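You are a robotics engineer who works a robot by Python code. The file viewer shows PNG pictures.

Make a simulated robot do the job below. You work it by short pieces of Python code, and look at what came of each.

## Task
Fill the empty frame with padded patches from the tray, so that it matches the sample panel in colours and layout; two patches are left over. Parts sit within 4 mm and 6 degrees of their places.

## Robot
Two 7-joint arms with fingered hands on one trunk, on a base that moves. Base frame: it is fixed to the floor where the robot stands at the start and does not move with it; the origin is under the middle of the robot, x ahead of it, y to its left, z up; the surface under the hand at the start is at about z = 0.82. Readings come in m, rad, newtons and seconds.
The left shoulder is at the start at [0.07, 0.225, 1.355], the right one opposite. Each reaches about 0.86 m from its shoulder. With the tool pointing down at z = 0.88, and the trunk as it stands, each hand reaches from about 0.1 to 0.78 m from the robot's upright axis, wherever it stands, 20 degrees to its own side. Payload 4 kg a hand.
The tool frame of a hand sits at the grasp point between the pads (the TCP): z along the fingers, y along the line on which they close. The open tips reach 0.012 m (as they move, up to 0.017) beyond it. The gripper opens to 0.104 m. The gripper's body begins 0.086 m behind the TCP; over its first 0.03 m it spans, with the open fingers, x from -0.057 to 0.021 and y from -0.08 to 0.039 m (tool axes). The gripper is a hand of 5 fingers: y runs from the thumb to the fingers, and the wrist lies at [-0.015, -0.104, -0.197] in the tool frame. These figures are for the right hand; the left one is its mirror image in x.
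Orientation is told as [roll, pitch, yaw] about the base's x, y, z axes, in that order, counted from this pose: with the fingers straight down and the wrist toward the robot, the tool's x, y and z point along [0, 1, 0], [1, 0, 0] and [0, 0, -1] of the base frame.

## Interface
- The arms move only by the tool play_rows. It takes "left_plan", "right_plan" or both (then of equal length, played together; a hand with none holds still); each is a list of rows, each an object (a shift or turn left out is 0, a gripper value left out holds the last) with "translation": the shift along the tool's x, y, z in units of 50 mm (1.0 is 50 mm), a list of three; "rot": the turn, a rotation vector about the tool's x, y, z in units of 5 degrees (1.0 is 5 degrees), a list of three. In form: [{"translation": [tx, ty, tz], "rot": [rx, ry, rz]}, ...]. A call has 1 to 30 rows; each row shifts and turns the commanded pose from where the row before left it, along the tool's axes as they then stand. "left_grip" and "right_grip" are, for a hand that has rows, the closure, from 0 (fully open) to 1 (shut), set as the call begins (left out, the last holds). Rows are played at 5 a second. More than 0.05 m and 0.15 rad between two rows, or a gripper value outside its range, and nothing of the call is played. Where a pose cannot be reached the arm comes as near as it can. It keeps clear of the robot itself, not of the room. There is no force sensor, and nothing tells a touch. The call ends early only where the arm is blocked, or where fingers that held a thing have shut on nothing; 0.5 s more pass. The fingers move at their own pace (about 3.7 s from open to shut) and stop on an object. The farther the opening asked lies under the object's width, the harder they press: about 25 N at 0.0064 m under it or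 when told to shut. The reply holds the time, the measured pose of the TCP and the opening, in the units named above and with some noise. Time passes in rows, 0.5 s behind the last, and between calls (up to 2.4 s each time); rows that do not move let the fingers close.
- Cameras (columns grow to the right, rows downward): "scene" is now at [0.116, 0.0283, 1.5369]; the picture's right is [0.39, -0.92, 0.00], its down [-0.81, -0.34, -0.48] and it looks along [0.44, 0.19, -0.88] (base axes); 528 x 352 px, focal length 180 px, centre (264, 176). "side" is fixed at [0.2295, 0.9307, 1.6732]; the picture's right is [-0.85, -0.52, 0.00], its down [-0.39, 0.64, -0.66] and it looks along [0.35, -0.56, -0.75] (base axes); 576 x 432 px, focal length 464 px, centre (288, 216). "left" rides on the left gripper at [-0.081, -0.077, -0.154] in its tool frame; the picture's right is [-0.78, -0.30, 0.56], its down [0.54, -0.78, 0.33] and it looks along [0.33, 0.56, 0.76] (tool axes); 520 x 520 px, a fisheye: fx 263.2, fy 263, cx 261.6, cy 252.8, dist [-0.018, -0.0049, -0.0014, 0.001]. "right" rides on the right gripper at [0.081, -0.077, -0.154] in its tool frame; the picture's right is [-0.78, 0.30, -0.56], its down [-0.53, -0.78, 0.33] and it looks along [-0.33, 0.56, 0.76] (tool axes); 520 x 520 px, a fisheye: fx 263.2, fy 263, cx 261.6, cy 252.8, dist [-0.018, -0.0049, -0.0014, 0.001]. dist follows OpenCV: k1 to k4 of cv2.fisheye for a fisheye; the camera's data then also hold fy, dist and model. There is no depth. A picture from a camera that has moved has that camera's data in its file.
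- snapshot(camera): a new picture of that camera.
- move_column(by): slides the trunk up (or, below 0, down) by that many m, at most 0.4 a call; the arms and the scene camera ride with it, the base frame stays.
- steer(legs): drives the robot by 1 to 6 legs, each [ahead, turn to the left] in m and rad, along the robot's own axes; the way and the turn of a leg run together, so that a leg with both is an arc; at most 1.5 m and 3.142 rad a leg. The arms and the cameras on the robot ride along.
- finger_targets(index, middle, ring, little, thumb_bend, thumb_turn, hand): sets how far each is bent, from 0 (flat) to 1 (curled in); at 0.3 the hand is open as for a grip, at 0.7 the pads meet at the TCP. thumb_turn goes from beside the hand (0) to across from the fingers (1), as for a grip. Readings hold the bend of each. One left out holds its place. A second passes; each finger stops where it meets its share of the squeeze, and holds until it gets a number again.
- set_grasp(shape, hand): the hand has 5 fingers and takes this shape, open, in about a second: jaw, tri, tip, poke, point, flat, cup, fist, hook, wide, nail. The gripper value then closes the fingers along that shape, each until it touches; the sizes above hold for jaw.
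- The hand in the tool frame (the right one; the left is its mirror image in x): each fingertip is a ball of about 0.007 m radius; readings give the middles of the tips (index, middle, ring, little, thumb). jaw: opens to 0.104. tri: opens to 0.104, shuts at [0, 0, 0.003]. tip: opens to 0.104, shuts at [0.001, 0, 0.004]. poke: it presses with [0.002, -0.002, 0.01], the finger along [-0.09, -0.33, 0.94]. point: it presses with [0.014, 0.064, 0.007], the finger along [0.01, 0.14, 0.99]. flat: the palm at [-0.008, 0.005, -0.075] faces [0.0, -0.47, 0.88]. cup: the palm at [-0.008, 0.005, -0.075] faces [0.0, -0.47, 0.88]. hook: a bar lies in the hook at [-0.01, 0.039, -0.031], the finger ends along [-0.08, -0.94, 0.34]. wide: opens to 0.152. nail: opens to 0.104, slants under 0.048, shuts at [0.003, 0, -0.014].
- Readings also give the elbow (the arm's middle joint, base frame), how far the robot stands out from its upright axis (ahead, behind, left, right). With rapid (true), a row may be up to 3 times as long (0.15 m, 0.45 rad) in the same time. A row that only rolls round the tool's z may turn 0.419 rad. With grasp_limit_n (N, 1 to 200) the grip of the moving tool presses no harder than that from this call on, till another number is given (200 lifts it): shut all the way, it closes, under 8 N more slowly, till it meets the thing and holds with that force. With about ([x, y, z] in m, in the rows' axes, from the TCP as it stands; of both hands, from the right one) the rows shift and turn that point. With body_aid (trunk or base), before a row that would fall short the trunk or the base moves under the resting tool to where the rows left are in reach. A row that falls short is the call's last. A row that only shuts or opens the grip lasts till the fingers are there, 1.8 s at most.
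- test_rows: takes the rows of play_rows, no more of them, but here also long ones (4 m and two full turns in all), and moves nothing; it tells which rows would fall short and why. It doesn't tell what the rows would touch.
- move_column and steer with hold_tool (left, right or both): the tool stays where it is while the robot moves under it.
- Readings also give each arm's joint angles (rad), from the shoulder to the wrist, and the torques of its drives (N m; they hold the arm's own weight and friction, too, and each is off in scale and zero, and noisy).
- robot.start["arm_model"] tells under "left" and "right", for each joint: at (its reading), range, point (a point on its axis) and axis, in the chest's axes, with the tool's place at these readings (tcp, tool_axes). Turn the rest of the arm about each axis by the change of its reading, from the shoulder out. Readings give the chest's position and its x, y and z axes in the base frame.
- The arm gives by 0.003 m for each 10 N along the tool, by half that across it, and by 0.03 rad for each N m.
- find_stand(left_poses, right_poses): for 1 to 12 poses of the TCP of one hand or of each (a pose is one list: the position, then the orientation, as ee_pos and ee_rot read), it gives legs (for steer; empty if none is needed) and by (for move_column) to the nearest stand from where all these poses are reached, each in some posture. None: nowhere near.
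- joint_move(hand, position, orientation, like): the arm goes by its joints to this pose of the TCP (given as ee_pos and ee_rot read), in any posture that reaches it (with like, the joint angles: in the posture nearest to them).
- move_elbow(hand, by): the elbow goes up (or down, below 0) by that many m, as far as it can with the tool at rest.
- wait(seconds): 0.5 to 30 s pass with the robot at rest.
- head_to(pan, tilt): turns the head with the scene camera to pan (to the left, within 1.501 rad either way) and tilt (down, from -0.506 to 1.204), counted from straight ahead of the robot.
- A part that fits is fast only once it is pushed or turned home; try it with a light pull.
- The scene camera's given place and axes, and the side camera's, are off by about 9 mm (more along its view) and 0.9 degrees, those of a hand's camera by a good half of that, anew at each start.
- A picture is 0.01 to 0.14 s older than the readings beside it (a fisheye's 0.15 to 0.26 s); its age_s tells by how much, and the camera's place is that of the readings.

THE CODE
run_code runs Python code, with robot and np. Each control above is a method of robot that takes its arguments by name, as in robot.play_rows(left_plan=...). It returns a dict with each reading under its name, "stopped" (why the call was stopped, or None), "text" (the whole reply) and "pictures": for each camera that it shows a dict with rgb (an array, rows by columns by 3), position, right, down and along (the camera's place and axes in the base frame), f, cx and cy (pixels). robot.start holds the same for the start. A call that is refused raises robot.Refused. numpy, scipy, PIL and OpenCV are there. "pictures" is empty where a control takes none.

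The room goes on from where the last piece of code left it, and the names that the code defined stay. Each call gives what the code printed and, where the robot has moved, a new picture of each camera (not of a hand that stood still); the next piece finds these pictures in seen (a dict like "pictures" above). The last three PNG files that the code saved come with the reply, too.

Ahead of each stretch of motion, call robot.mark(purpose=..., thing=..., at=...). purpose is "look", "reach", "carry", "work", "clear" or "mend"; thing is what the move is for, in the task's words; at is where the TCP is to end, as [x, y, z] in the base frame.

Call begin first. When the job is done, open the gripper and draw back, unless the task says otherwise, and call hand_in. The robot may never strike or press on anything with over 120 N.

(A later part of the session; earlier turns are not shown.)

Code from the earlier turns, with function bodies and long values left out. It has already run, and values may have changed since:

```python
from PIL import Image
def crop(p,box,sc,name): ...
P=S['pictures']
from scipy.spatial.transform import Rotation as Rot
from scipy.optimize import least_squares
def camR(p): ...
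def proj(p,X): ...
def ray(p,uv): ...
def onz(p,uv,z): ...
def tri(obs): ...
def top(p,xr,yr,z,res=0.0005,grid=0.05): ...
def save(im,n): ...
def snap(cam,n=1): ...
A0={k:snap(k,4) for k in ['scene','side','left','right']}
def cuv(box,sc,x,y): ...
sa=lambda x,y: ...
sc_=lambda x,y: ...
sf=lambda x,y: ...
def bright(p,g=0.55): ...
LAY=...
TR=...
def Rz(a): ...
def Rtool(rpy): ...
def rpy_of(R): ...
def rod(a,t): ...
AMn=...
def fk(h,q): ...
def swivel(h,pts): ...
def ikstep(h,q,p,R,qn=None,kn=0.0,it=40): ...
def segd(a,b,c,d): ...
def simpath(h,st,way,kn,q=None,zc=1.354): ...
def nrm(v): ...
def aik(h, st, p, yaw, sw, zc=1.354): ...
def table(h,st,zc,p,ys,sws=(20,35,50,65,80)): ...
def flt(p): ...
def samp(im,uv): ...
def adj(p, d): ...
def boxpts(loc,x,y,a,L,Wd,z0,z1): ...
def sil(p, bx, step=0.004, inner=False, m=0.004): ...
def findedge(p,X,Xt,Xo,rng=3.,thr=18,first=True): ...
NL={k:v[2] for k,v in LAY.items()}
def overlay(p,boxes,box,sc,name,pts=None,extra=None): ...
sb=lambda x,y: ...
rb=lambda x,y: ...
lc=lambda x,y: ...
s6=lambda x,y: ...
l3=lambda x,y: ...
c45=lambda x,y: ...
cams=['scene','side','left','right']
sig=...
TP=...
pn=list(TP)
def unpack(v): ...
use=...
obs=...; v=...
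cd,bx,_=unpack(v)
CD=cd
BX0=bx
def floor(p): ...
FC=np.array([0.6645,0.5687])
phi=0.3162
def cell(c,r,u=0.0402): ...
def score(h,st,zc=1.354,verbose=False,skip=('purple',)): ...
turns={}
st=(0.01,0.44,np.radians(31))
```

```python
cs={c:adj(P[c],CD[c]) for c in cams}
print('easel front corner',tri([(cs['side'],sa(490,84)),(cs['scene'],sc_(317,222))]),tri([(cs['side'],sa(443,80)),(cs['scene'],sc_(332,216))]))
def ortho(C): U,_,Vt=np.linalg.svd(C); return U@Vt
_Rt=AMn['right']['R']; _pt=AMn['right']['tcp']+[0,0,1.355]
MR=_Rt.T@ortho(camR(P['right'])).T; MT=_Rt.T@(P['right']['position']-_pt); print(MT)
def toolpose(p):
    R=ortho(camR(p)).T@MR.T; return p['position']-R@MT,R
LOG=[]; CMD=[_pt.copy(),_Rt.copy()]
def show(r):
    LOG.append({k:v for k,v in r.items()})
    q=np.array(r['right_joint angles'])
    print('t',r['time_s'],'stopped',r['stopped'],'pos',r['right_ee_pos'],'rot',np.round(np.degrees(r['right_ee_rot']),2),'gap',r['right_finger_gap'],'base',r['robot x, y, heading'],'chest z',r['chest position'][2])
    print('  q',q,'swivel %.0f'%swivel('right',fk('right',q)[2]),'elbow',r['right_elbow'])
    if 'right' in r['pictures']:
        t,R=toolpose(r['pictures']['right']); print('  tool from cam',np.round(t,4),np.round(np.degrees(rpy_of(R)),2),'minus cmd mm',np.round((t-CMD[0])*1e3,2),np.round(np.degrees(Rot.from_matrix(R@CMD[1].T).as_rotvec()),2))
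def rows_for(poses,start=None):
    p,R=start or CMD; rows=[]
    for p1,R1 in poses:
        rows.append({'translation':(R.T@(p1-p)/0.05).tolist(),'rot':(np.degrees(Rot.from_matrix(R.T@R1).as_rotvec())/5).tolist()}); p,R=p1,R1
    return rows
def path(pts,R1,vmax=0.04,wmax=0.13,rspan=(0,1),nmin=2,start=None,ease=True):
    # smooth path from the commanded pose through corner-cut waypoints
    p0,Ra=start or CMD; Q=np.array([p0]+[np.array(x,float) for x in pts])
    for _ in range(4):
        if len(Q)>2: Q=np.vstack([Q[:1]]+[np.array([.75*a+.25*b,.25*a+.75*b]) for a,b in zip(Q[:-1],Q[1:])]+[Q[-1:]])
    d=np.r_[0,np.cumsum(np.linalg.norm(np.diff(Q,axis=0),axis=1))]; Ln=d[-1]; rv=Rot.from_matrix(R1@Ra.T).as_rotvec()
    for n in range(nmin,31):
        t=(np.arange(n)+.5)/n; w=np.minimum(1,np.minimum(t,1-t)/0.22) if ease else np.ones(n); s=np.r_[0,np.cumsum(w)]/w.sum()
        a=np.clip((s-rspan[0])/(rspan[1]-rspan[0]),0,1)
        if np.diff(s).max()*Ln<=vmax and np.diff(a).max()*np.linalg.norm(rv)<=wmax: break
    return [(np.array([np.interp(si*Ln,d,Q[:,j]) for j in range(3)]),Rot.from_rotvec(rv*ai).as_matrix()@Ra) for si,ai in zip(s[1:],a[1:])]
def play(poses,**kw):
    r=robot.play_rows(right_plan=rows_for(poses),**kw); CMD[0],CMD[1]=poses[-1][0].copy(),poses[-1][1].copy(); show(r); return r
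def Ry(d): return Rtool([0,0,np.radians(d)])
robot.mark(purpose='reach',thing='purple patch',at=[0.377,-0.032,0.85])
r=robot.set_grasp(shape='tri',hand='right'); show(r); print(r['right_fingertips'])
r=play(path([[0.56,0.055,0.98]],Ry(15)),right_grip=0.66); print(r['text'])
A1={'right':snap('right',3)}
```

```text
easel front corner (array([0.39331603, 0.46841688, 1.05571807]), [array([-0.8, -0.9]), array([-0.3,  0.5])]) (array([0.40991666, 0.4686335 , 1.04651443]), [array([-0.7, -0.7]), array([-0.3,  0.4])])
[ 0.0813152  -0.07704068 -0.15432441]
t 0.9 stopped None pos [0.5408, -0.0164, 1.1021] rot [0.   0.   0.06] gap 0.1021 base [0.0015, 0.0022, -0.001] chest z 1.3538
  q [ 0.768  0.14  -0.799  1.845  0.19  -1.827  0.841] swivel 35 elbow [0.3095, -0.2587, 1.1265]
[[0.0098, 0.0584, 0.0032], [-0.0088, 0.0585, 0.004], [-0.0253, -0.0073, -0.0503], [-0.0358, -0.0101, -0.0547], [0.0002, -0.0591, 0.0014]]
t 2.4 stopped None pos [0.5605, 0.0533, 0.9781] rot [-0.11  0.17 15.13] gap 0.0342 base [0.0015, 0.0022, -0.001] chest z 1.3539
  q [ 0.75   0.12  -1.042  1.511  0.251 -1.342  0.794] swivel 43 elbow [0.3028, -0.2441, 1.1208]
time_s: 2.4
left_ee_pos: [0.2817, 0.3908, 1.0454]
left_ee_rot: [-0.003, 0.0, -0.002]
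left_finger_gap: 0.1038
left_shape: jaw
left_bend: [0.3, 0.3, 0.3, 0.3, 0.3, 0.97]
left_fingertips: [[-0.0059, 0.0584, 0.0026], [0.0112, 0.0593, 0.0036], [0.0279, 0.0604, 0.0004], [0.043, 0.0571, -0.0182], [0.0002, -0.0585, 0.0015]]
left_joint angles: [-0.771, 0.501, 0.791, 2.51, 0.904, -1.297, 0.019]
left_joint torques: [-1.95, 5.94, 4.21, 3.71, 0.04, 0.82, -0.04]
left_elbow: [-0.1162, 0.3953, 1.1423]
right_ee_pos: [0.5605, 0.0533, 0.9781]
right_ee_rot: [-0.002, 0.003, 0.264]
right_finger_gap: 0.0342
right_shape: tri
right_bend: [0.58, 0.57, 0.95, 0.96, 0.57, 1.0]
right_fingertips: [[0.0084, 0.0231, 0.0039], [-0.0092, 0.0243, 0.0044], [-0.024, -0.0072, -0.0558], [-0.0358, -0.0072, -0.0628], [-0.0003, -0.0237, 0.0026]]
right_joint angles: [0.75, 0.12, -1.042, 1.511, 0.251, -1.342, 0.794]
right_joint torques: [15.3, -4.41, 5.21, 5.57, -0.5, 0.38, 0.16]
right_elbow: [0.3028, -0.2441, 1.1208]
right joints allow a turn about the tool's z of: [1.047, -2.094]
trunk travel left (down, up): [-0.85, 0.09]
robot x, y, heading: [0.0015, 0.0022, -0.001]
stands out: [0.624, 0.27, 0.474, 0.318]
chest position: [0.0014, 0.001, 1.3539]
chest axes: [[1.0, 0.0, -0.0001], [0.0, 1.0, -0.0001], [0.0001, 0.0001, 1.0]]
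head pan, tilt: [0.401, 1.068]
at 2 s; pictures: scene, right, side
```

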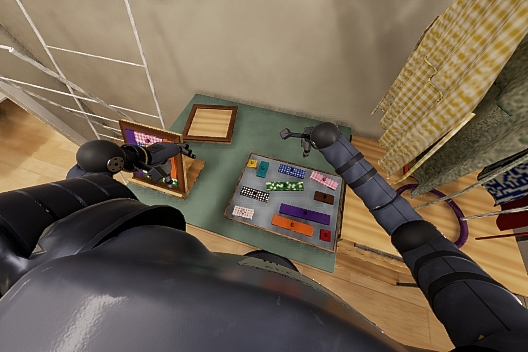

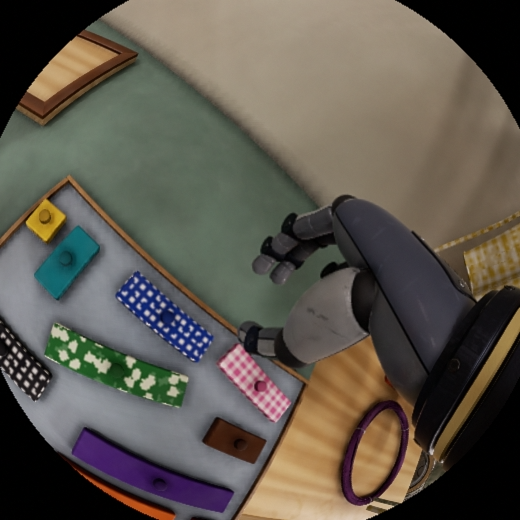

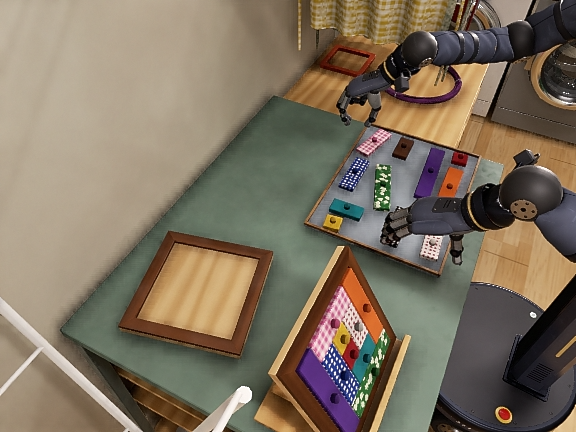

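```python
def tp(p):
    t,R=toolpose(p); print('  tool from cam',np.round(t,4),np.round(np.degrees(rpy_of(R)),2),'minus cmd mm',np.round((t-CMD[0])*1e3,2),np.round(np.degrees(Rot.from_matrix(R@CMD[1].T).as_rotvec()),2)); return t,R
tp(A1['right']); tp(seen['right']); print(A1['right']['allpos']); A1['side']=seen['side']; A1['scene']=seen['scene']; A1['right2']=snap('right',2); tp(A1['right2'])
robot.mark(purpose='reach',thing='purple patch (stand between tray and frame)',at=[0.42,-0.01,0.98])
r=robot.steer(legs=[[0,float(np.radians(87))]],hold_tool='right'); show(r); print(r['text'][:300])
```

```text
tool from cam [0.5592 0.0528 0.9787] [-0.29  0.22 15.21] minus cmd mm [-0.79 -2.16 -1.3 ] [-0.34  0.14  0.21]
  tool from cam [0.5592 0.0528 0.9787] [-0.29  0.22 15.21] minus cmd mm [-0.79 -2.16 -1.3 ] [-0.34  0.14  0.21]
[[0.4639 0.112  1.1329]
 [0.4639 0.112  1.1329]
 [0.4639 0.112  1.1329]]
  tool from cam [0.5592 0.0528 0.9787] [-0.29  0.22 15.21] minus cmd mm [-0.79 -2.16 -1.3 ] [-0.34  0.14  0.21]
t 14.7 stopped None pos [0.5604, 0.0534, 0.9786] rot [ 0.11  0.   15.18] gap 0.0361 base [-0.0017, -0.0019, 0.754] chest z 1.3538
  q [ 0.143  1.08  -0.55   2.154  0.337 -1.36   1.328] swivel 75 elbow [0.4304, -0.2946, 1.1952]
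time_s: 14.7
left_ee_pos: [-0.0622, 0.4752, 1.0453]
left_ee_rot: [-0.003, 0.002, 0.755]
left_finger_gap: 0.1038
left_shape: jaw
left_bend: [0.3, 0.3, 0.3, 0.3, 0.3, 0.97]
left_fingertips: [[-0.0059, 0.0584, 0.0026], [0.0112, 0.0593, 0.0036], [0.0279, 0.0604, 0.0004], [0.043, 0.0571, -0.0182], [0.000
at 15 s; pictures: scene, left, side
```

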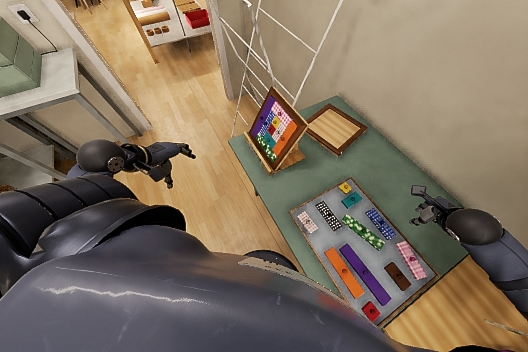

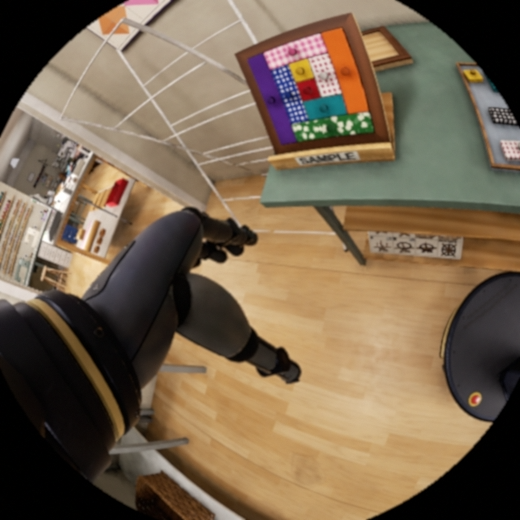

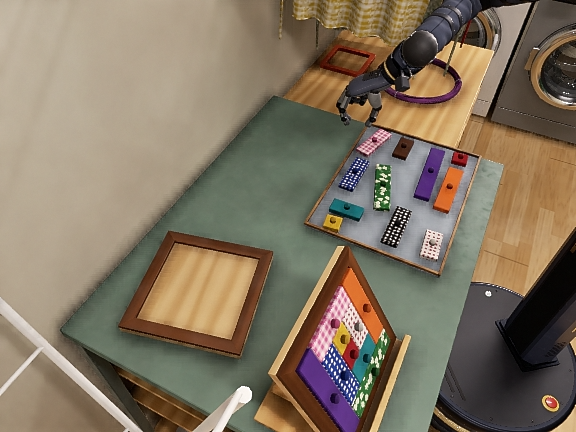

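```python
print(r['text'][900:])
A2={k:seen[k] for k in ['scene','left','side']}; A2['right']=snap('right',1); tp(A2['right'])
crop(A2['left'],(220,0,520,300),4,'a.png')
crop(A2['scene'],(0,0,330,260),3.5,'b.png')
for nm,uv in [('leg foot',(363,263)),('other foot 1',(205,369)),('other foot 2',(188,441)),('basket',(175,480)),('basket2',(210,512)),('skirt',(230,510))]: print(nm,onz(A2['left'],uv,0))
for z in (0.7,0.8,0.9): print('other table corner',z,onz(A2['scene'],(77,89),z),onz(A2['scene'],(0,120),z))
print(onz(A2['scene'],(143,137),0))
for z in (0.15,0.25,0.35,0.45,0.55): print(z,[np.round(onz(A2['left'],uv,z),3) for uv in [(346,228),(515,241),(370,257),(500,270)]])
```

```text
[8.66, 9.62, 5.77, 4.44, -0.58, -0.14, 0.11]
right_elbow: [0.4304, -0.2946, 1.1952]
trunk travel left (down, up): [-0.85, 0.09]
robot x, y, heading: [-0.0017, -0.0019, 0.754]
stands out: [0.5, 0.27, 0.475, 0.591]
chest position: [0.0012, 0.0008, 1.3538]
chest axes: [[0.7289, 0.6846, 0.0001], [-0.6846, 0.7289, 0.0], [-0.0001, 0.0, 1.0]]
head pan, tilt: [0.401, 1.068]
cut short: leg 1
  tool from cam [0.559  0.0526 0.9788] [ 0.04  0.   15.21] minus cmd mm [-0.96 -2.35 -1.18] [0.03 0.01 0.21]
leg foot [0.25665416 0.72605092 0.        ]
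other foot 1 [-0.59271898  1.4709756   0.        ]
other foot 2 [-1.15912614  1.41788902  0.        ]
basket [-1.60520521  1.42274693  0.        ]
basket2 [-1.61074211  1.03903798  0.        ]
skirt [-1.44315461  0.91386817  0.        ]
other table corner 0.7 [-0.69425233  1.71879845  0.7       ] [-1.12742532  1.57357283  0.7       ]
other table corner 0.8 [-0.60351729  1.52538167  0.8       ] [-0.98493723  1.39750678  0.8       ]
other table corner 0.9 [-0.51278224  1.33196489  0.9       ] [-0.84244914  1.22144074  0.9       ]
[-0.61828968  1.86091893  0.        ]
0.15 [array([0.365, 0.799, 0.15 ]), array([0.419, 0.01 , 0.15 ]), array([0.248, 0.657, 0.15 ]), array([0.287, 0.08 , 0.15 ])]
0.25 [array([0.325, 0.758, 0.25 ]), array([0.373, 0.044, 0.25 ]), array([0.218, 0.629, 0.25 ]), array([0.254, 0.107, 0.25 ])]
0.35 [array([0.284, 0.716, 0.35 ]), array([0.327, 0.078, 0.35 ]), array([0.189, 0.601, 0.35 ]), array([0.22 , 0.134, 0.35 ])]
0.45 [array([0.243, 0.675, 0.45 ]), array([0.282, 0.112, 0.45 ]), array([0.159, 0.574, 0.45 ]), array([0.187, 0.161, 0.45 ])]
0.55 [array([0.203, 0.634, 0.55 ]), array([0.236, 0.145, 0.55 ]), array([0.13 , 0.546, 0.55 ]), array([0.154, 0.188, 0.55 ])]
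at 15 s; pictures: a.png, b.png
```

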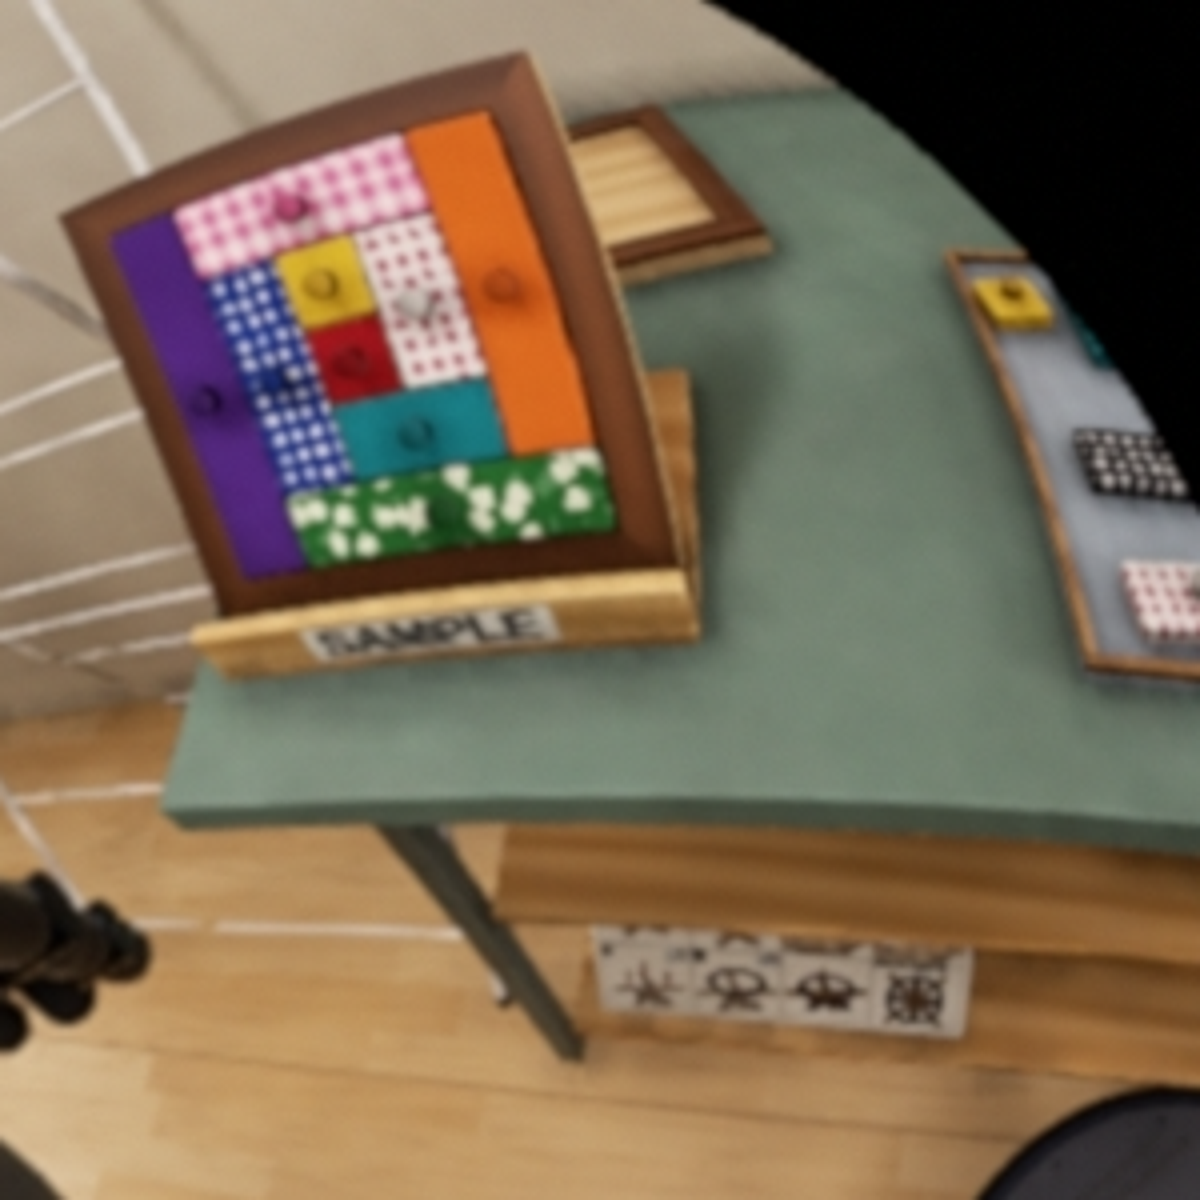

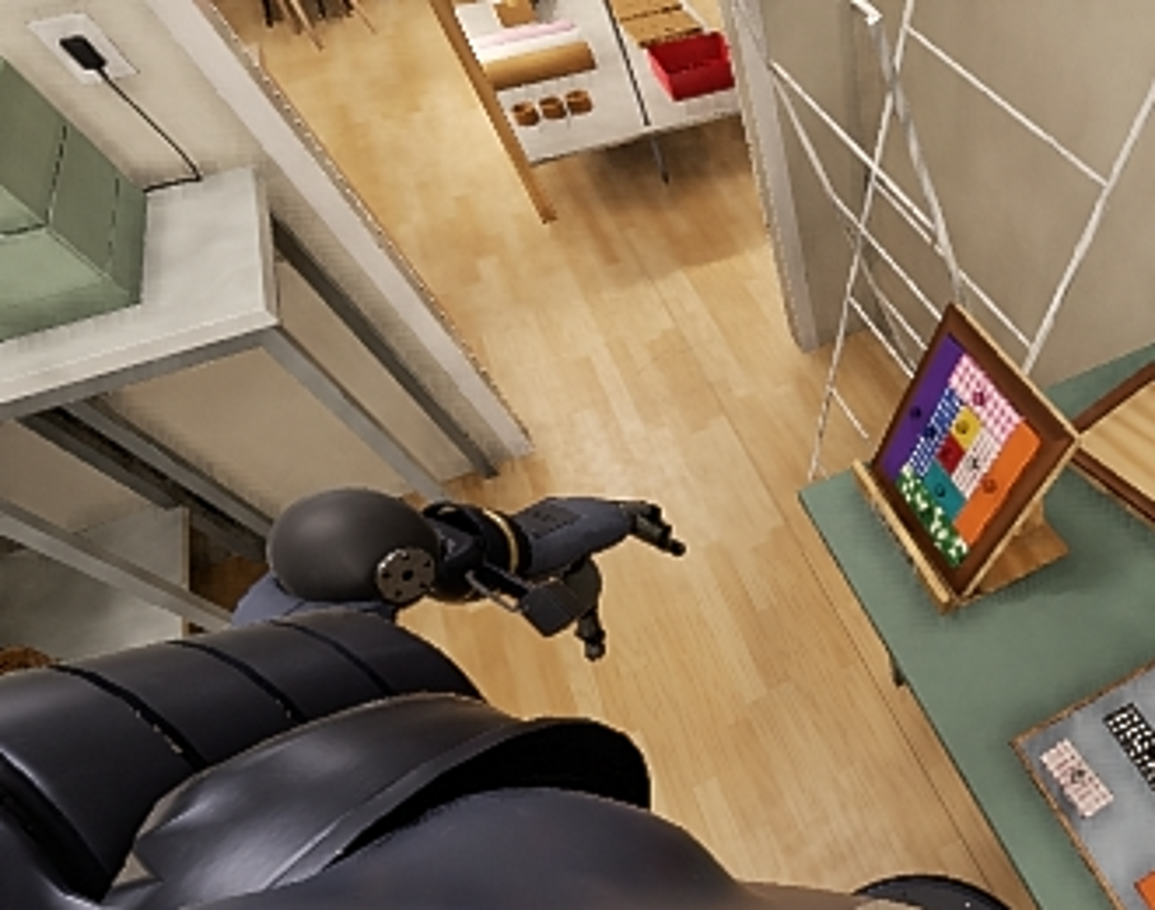

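```python
def cr(p,box,sc): return np.array(Image.fromarray(np.asarray(p['rgb']).astype(np.uint8)).crop(box).resize((int((box[2]-box[0])*sc),int((box[3]-box[1])*sc)),Image.BICUBIC))
save(np.vstack([cr(q,(280,0,540,110),4) for q in (A0['side'],A1['side'],A2['side'])]),'a.png')
crop(A1['scene'],(340,0,528,280),4,'b.png')
save(np.hstack([cr(q,(260,90,520,520),2) for q in (A0['right'],A1['right'],A2['right'])]),'c.png')
print({k:v for k,v in r.items() if k in('stopped','cut short')})
```

```text
{'stopped': None, 'cut short': 'leg 1'}
at 15 s; pictures: a.png, b.png, c.png
```

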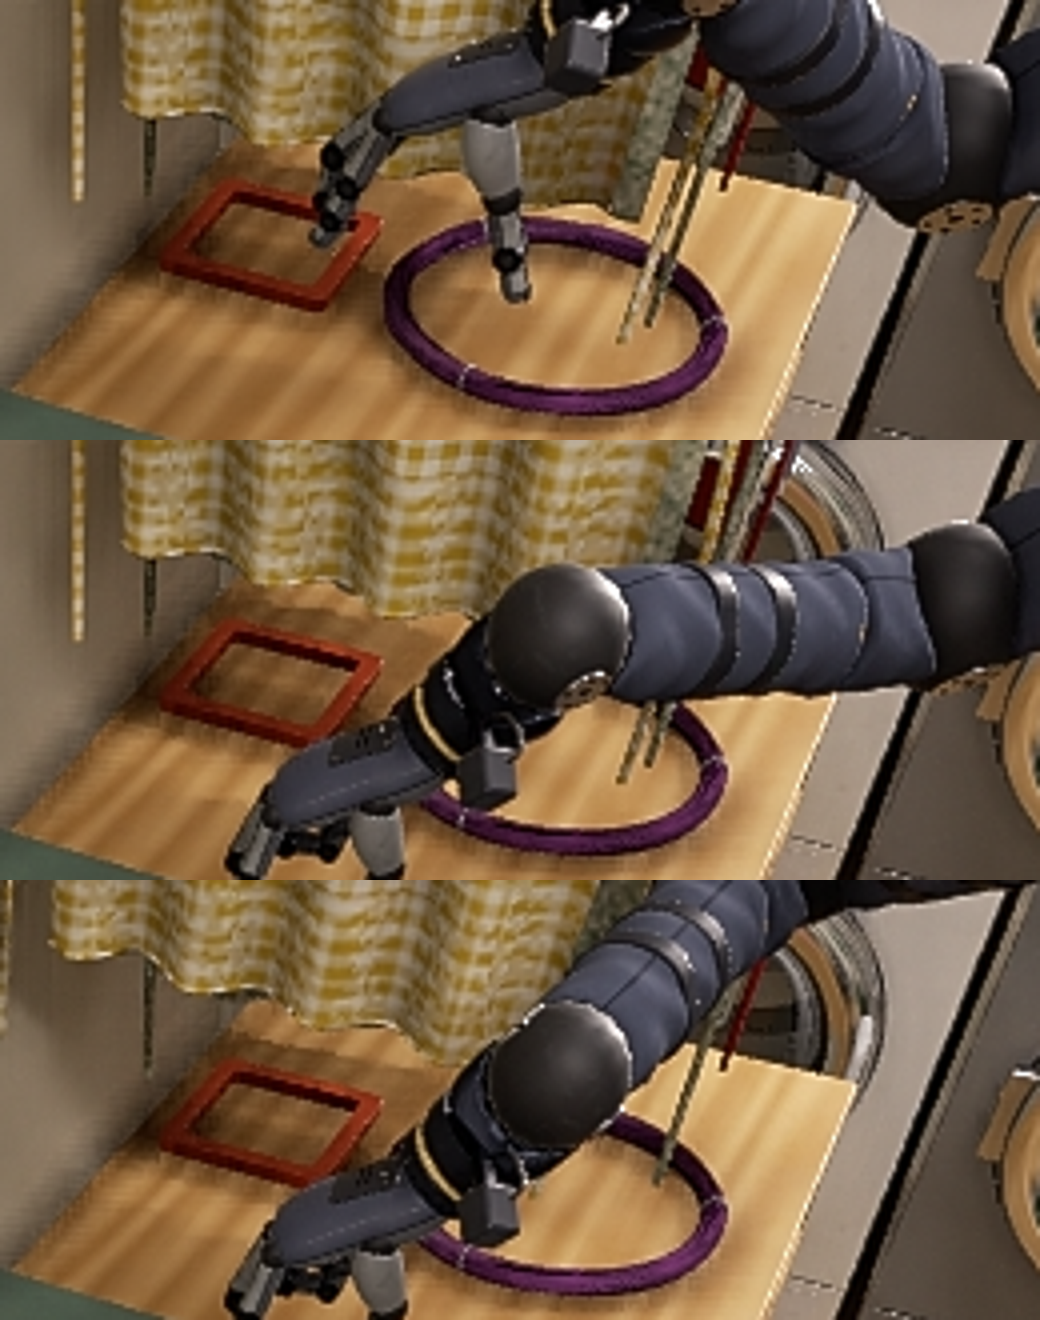

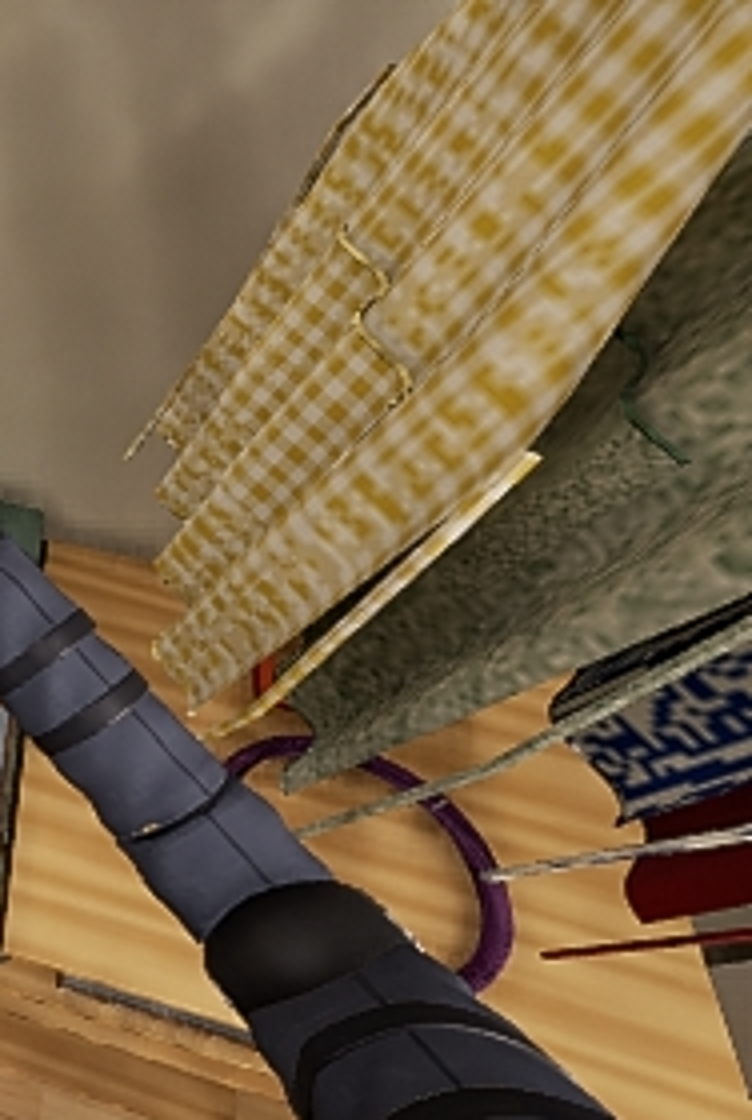

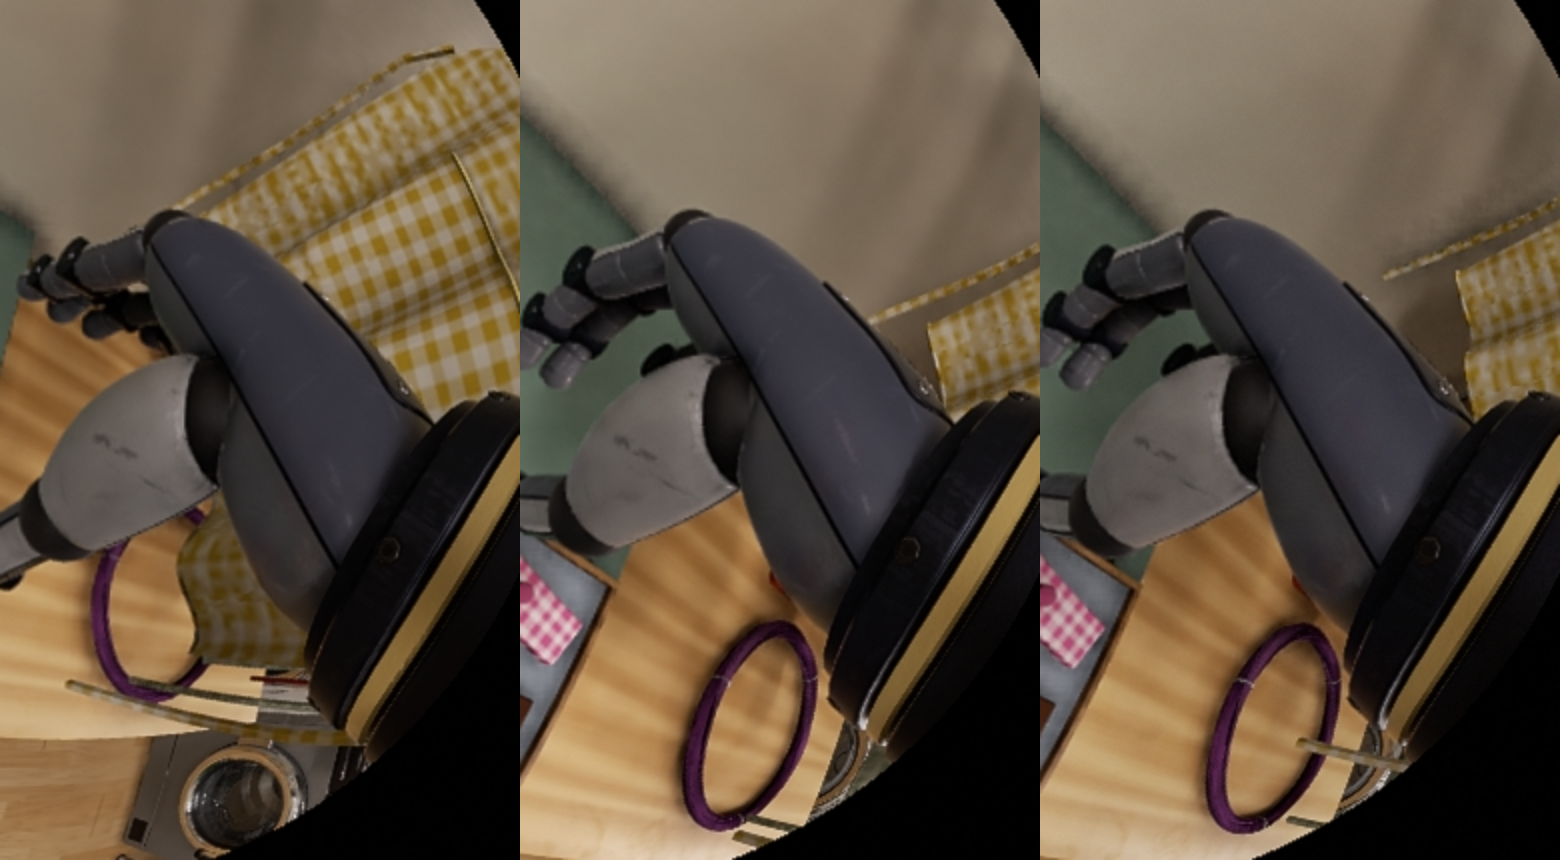

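```python
res=[]
for y in np.arange(0.33,0.52,0.02):
    for hd in range(28,56,3):
        res.append((round(score('right',(-0.015,y,np.radians(hd)),1.354,skip=())[0],2),round(y,3),hd))
res.sort(reverse=True); print([tuple(map(float,x)) for x in res[:12]])
print(np.round(aik('right',(0,0,0.754),np.array([0.56,0.053,0.979]),np.radians(15),np.radians([75,65,55,45]))[3],3))
robot.mark(purpose='mend',thing='elbow off the hanging apron',at=[0.56,0.053,0.979])
r=robot.move_elbow(hand='right',by=-0.09); show(r)
```

```text
[(0.28, 0.43, 34.0), (0.27, 0.41, 37.0), (0.25, 0.43, 37.0), (0.25, 0.41, 40.0), (0.24, 0.45, 34.0), (0.24, 0.45, 31.0), (0.24, 0.39, 40.0), (0.21, 0.45, 37.0), (0.21, 0.43, 40.0), (0.21, 0.37, 43.0), (0.2, 0.47, 34.0), (0.2, 0.47, 31.0)]
[[ 0.432 -0.297  1.195]
 [ 0.403 -0.293  1.157]
 [ 0.374 -0.281  1.122]
 [ 0.343 -0.262  1.092]]
t 16.1 stopped None pos [0.5606, 0.0542, 0.9796] rot [ 0.11  0.11 15.18] gap 0.0361 base [-0.0017, -0.0019, 0.754] chest z 1.355
  q [-0.063  0.735 -0.157  2.152  0.215 -1.466  0.949] swivel 50 elbow [0.3592, -0.2734, 1.1095]
at 16 s; pictures: scene, side
```

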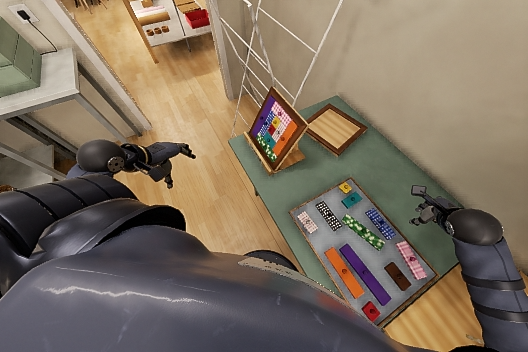

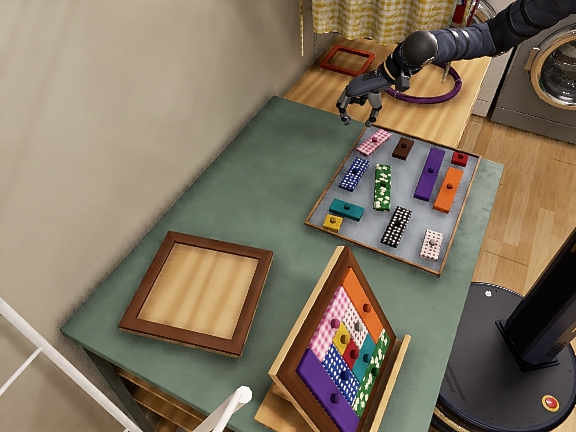

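```python
for st in [(0,0,np.radians(43)),(0,0,np.radians(65)),(0,0,np.radians(92)),(-0.005,0.13,np.radians(92))]:
    table('right',st,1.354,[0.58,0.22,0.98],[17]); print(np.round(aik('right',st,np.array([0.58,0.22,0.98]),np.radians(17),np.radians([50,75]))[3],3).tolist())
robot.mark(purpose='reach',thing='purple patch (stand between tray and frame)',at=[0.41,0.0,0.98])
r=play(path([[0.58,0.22,0.98]],Ry(17)))
A3={'right':snap('right',2)}; tp(A3['right'])
if r['right_elbow'][1]>-0.2:
    r=robot.steer(legs=[[0,float(np.radians(92)-0.754)]],hold_tool='right'); show(r); print(r.get('cut short'))
```

```text
yaw 17 L 0.441 0.46 j6 q6-1.5 cl0.33 | 0.46 j6 q6-1.5 cl0.33 | 0.49 j6 q6-1.5 cl0.33 | 0.55 j6 q6-1.5 cl0.33 | 0.63 j6 q6-1.4 cl0.33
[[0.441, -0.128, 1.123], [0.499, -0.134, 1.205]]
   yaw 17 L 0.370 0.43 j6 q6-1.6 cl0.33 | 0.43 j6 q6-1.6 cl0.33 | 0.46 j6 q6-1.5 cl0.33 | 0.48 j4 q6-1.5 cl0.33 | 0.48 j4 q6-1.4 cl0.33
[[0.436, -0.124, 1.11], [0.506, -0.134, 1.198]]
   yaw 17 L 0.331 0.33 j4 q6-1.5 cl0.33 | 0.33 j4 q6-1.5 cl0.33 | 0.33 j4 q6-1.4 cl0.33 | 0.30 j1 q6-1.3 cl0.33 | 0.10 j1 q6-1.3 cl0.33
[[0.353, -0.098, 1.106], [0.425, -0.129, 1.195]]
   yaw 17 L 0.322 0.30 j4 q6-1.5 cl0.32 | 0.30 j4 q6-1.4 cl0.33 | 0.30 j4 q6-1.3 cl0.33 | 0.20 j1 q6-1.1 cl0.33 | -0.00 j1 q6-1.0 cl0.33
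[[0.245, -0.009, 1.106], [0.296, -0.071, 1.195]]
t 18.2 stopped None pos [0.5805, 0.2189, 0.9787] rot [ 0.06  0.06 17.19] gap 0.0361 base [-0.0017, -0.0019, 0.754] chest z 1.355
  q [ 0.421  0.407 -0.461  1.752  0.047 -1.539  0.894] swivel 34 elbow [0.3928, -0.1052, 1.0828]
  tool from cam [0.58   0.2166 0.9792] [ 0.11  0.04 17.34] minus cmd mm [-0.   -3.39 -0.83] [0.1  0.07 0.34]
t 25.7 stopped None pos [0.5818, 0.2197, 0.9774] rot [ 0.06  0.06 17.19] gap 0.0361 base [-0.0012, -0.0012, 1.605] chest z 1.3547
  q [-0.866  0.485  0.836  2.18   0.321 -1.333  1.072] swivel 66 elbow [0.3989, -0.1248, 1.1577]
None
at 26 s; pictures: scene, right, left, side
```

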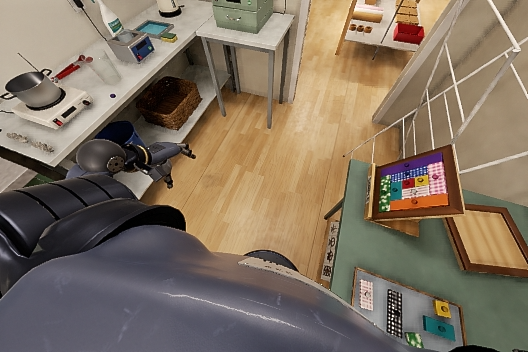

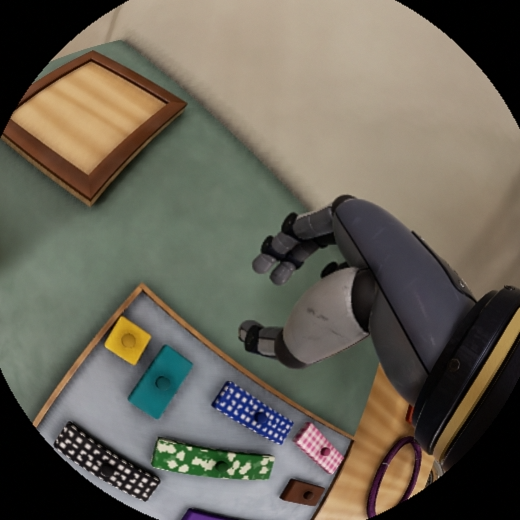

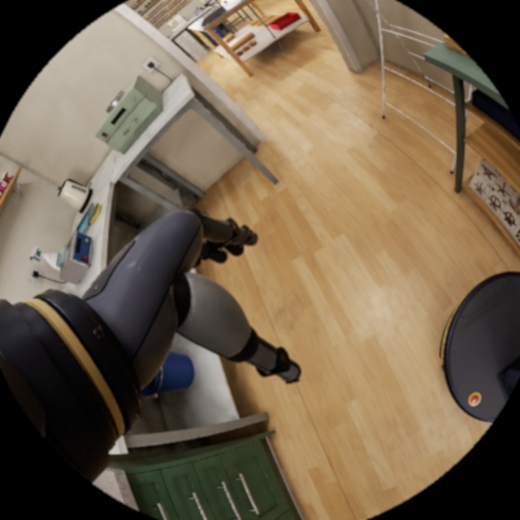

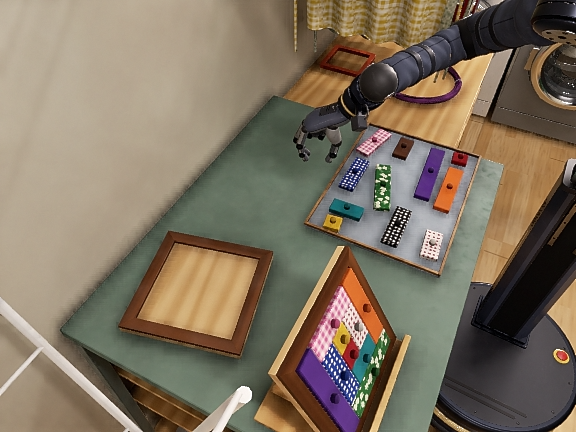

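```python
A4={k:seen[k] for k in seen}; A4['right']=snap('right',2); tp(A4['right'])
crop(bright(A4['left'],0.7),(370,0,520,330),3.6,'a.png')
print(tri([(A2['left'],(344,229)),(A4['left'],(465,143))]),tri([(A2['left'],(364,264)),(A4['left'],(458,192))]))
print([np.round(onz(A4['left'],uv,0.1),3) for uv in [(467,186),(519,252)]])
```

```text
tool from cam [0.5801 0.2187 0.9784] [ 0.15 -0.07 17.33] minus cmd mm [ 0.13 -1.33 -1.64] [ 0.16 -0.02  0.33]
(array([0.28766447, 0.72844749, 0.33191448]), [array([ 0.7, -0.2]), array([-0.6, -0.3])]) (array([ 0.25726681,  0.72151761, -0.0134797 ]), [array([ 0.5, -0.1]), array([-0.4, -0.2])])
[array([0.266, 0.669, 0.1  ]), array([0.287, 0.277, 0.1  ])]
at 26 s; pictures: a.png
```

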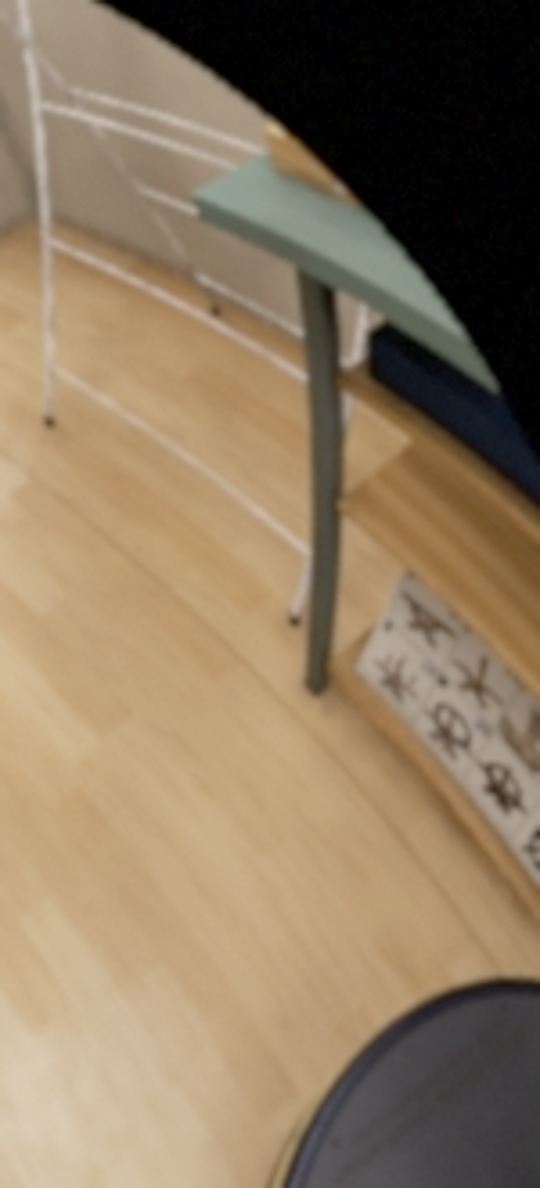

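```python
robot.mark(purpose='reach',thing='purple patch (stand between tray and frame)',at=[0.494,0.06,0.98])
r=robot.steer(legs=[[0.42,0],[0,float(np.radians(-56.5))]]); show(r); print(r.get('cut short'))
A5={'right':snap('right',2)}; tp(A5['right'])
```

```text
t 32.0 stopped stopped in leg 1: the robot was blocked (the scanner: something stands in the base's way); the commanded pose is now the measured one pos [0.572, 0.4622, 0.9788] rot [ 0.11  0.   17.19] gap 0.0361 base [-0.0084, 0.2411, 1.608] chest z 1.3545
  q [-0.864  0.485  0.836  2.18   0.321 -1.333  1.072] swivel 66 elbow [0.3858, 0.1201, 1.1604]
None
  tool from cam [0.5712 0.4614 0.9788] [ 0.07 -0.03 17.17] minus cmd mm [ -8.76 241.38  -1.18] [ 0.08 -0.01  0.17]
at 32 s; pictures: scene, right, left, side
```

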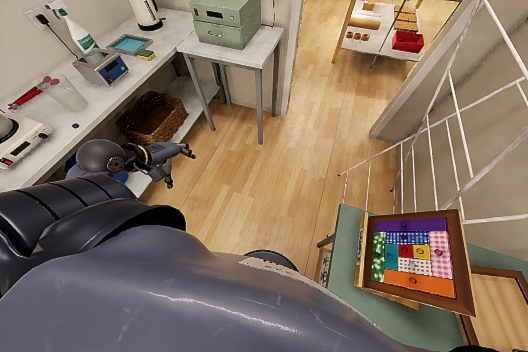

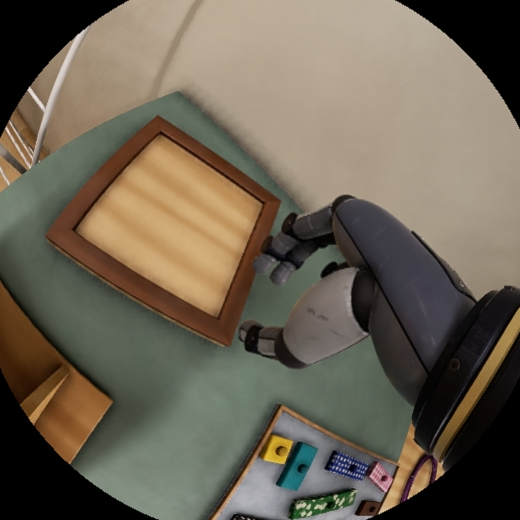

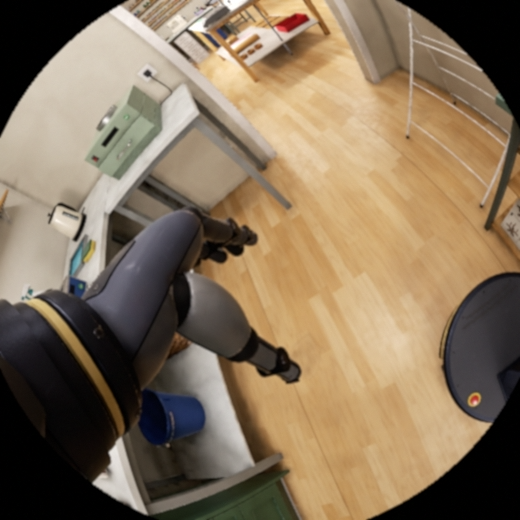

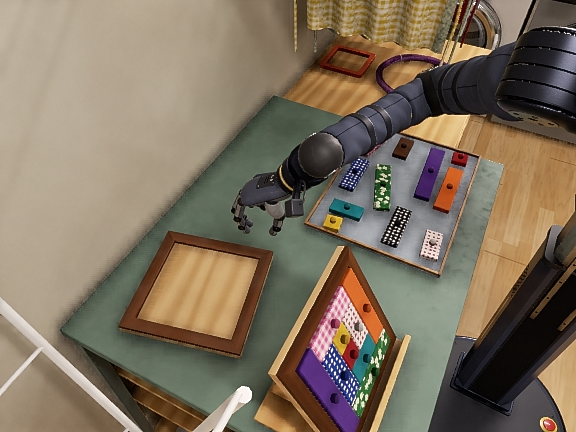

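```python
for k in ['scene','left','side']: A5[k]=seen[k]
save(np.hstack([cr(bright(A2['left'],.8),(340,170,520,320),4),cr(bright(A4['left'],.8),(430,150,520,300),4),cr(bright(A5['left'],.8),(430,170,520,320),4)]),'a.png')
print('cloth corner',tri([(A2['left'],(370,252)),(A4['left'],(469,185.5)),(A5['left'],(500,224))]))
print('cloth corner2',tri([(A2['left'],(461,259)),(A4['scene'],(321,281))]))
for x in (-0.025,-0.035):
    res=[]
    for y in np.arange(0.33,0.52,0.02):
        for hd in range(28,56,3):
            res.append((round(score('right',(x,y,np.radians(hd)),1.354,skip=())[0],2),round(y,3),hd))
    res.sort(reverse=True); print([tuple(map(float,x)) for x in res[:8]])
```

```text
cloth corner (array([0.2961206 , 0.68316435, 0.06297703]), [array([0.5, 0.3]), array([-0.5, -0.2]), array([ 0.2, -0.4])])
cloth corner2 (array([0.34670373, 0.25386706, 0.04175251]), [array([-0.1, -1.5]), array([-0.9, -0.2])])
[(0.27, 0.41, 40.0), (0.26, 0.43, 37.0), (0.23, 0.43, 40.0), (0.23, 0.41, 43.0), (0.22, 0.45, 37.0), (0.22, 0.45, 34.0), (0.22, 0.39, 43.0), (0.21, 0.37, 46.0)]
[(0.26, 0.41, 43.0), (0.23, 0.43, 40.0), (0.23, 0.41, 46.0), (0.23, 0.39, 43.0), (0.22, 0.43, 43.0), (0.21, 0.41, 40.0), (0.21, 0.39, 46.0), (0.21, 0.37, 49.0)]
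at 32 s; pictures: a.png
```

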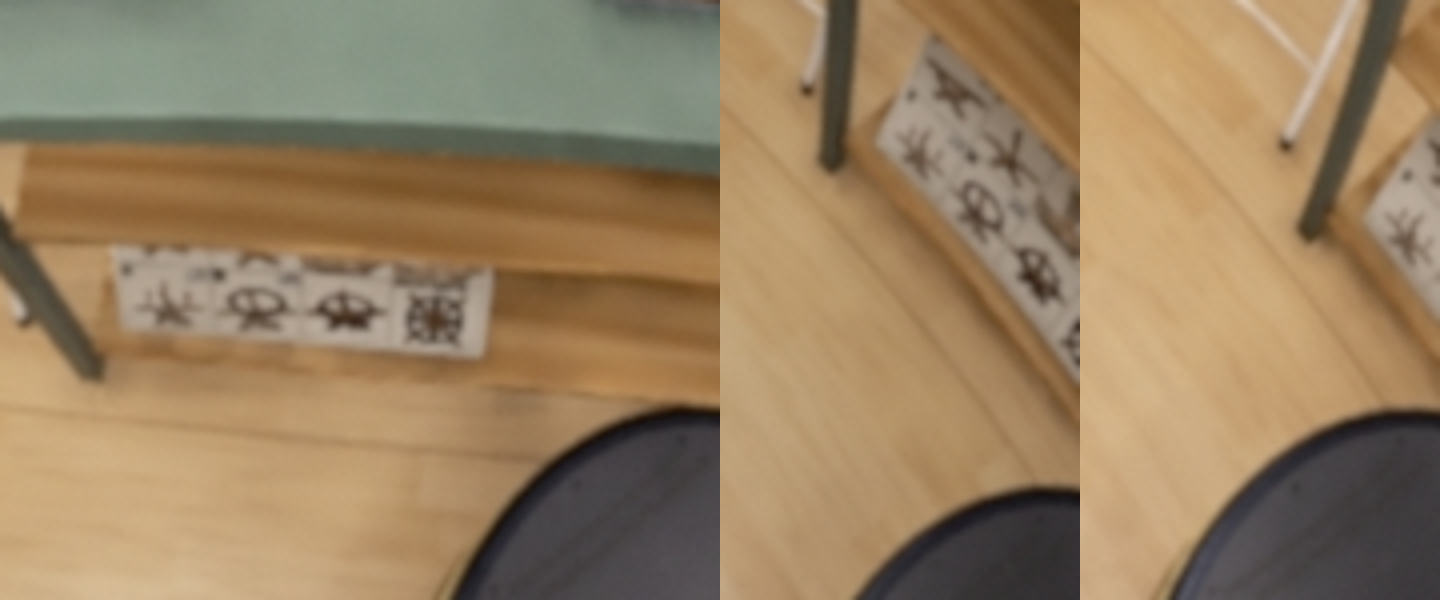

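```python
CMD[0],CMD[1]=toolpose(A5['right'])
robot.mark(purpose='reach',thing='purple patch (stand between tray and frame)',at=[0.45,0.03,0.98])
r=play(path([[0.60,0.38,0.98]],Ry(19)))
r=robot.steer(legs=[[0,float(np.radians(6))],[0.177,0],[0,float(np.radians(-57))]]); show(r); print(r.get('cut short'))
A6={'right':snap('right',2)}; tp(A6['right'])
```

```text
t 33.0 stopped None pos [0.6014, 0.3801, 0.9793] rot [ 0.29  0.06 18.85] gap 0.0361 base [-0.0084, 0.2411, 1.608] chest z 1.355
  q [-0.871  0.237  1.086  2.136  0.473 -1.196  0.672] swivel 61 elbow [0.3177, 0.0895, 1.1454]
t 37.6 stopped None pos [0.4583, 0.0356, 0.9802] rot [  0.11   0.11 -31.74] gap 0.0361 base [-0.0332, 0.4203, 0.723] chest z 1.3537
  q [-0.871  0.237  1.084  2.136  0.471 -1.194  0.672] swivel 61 elbow [0.0527, 0.0737, 1.1422]
None
  tool from cam [0.4578 0.0363 0.979 ] [  0.21   0.13 -31.65] minus cmd mm [-142.2  -343.67   -1.  ] [  0.23   0.11 -50.65]
at 38 s; pictures: scene, right, left, side
```

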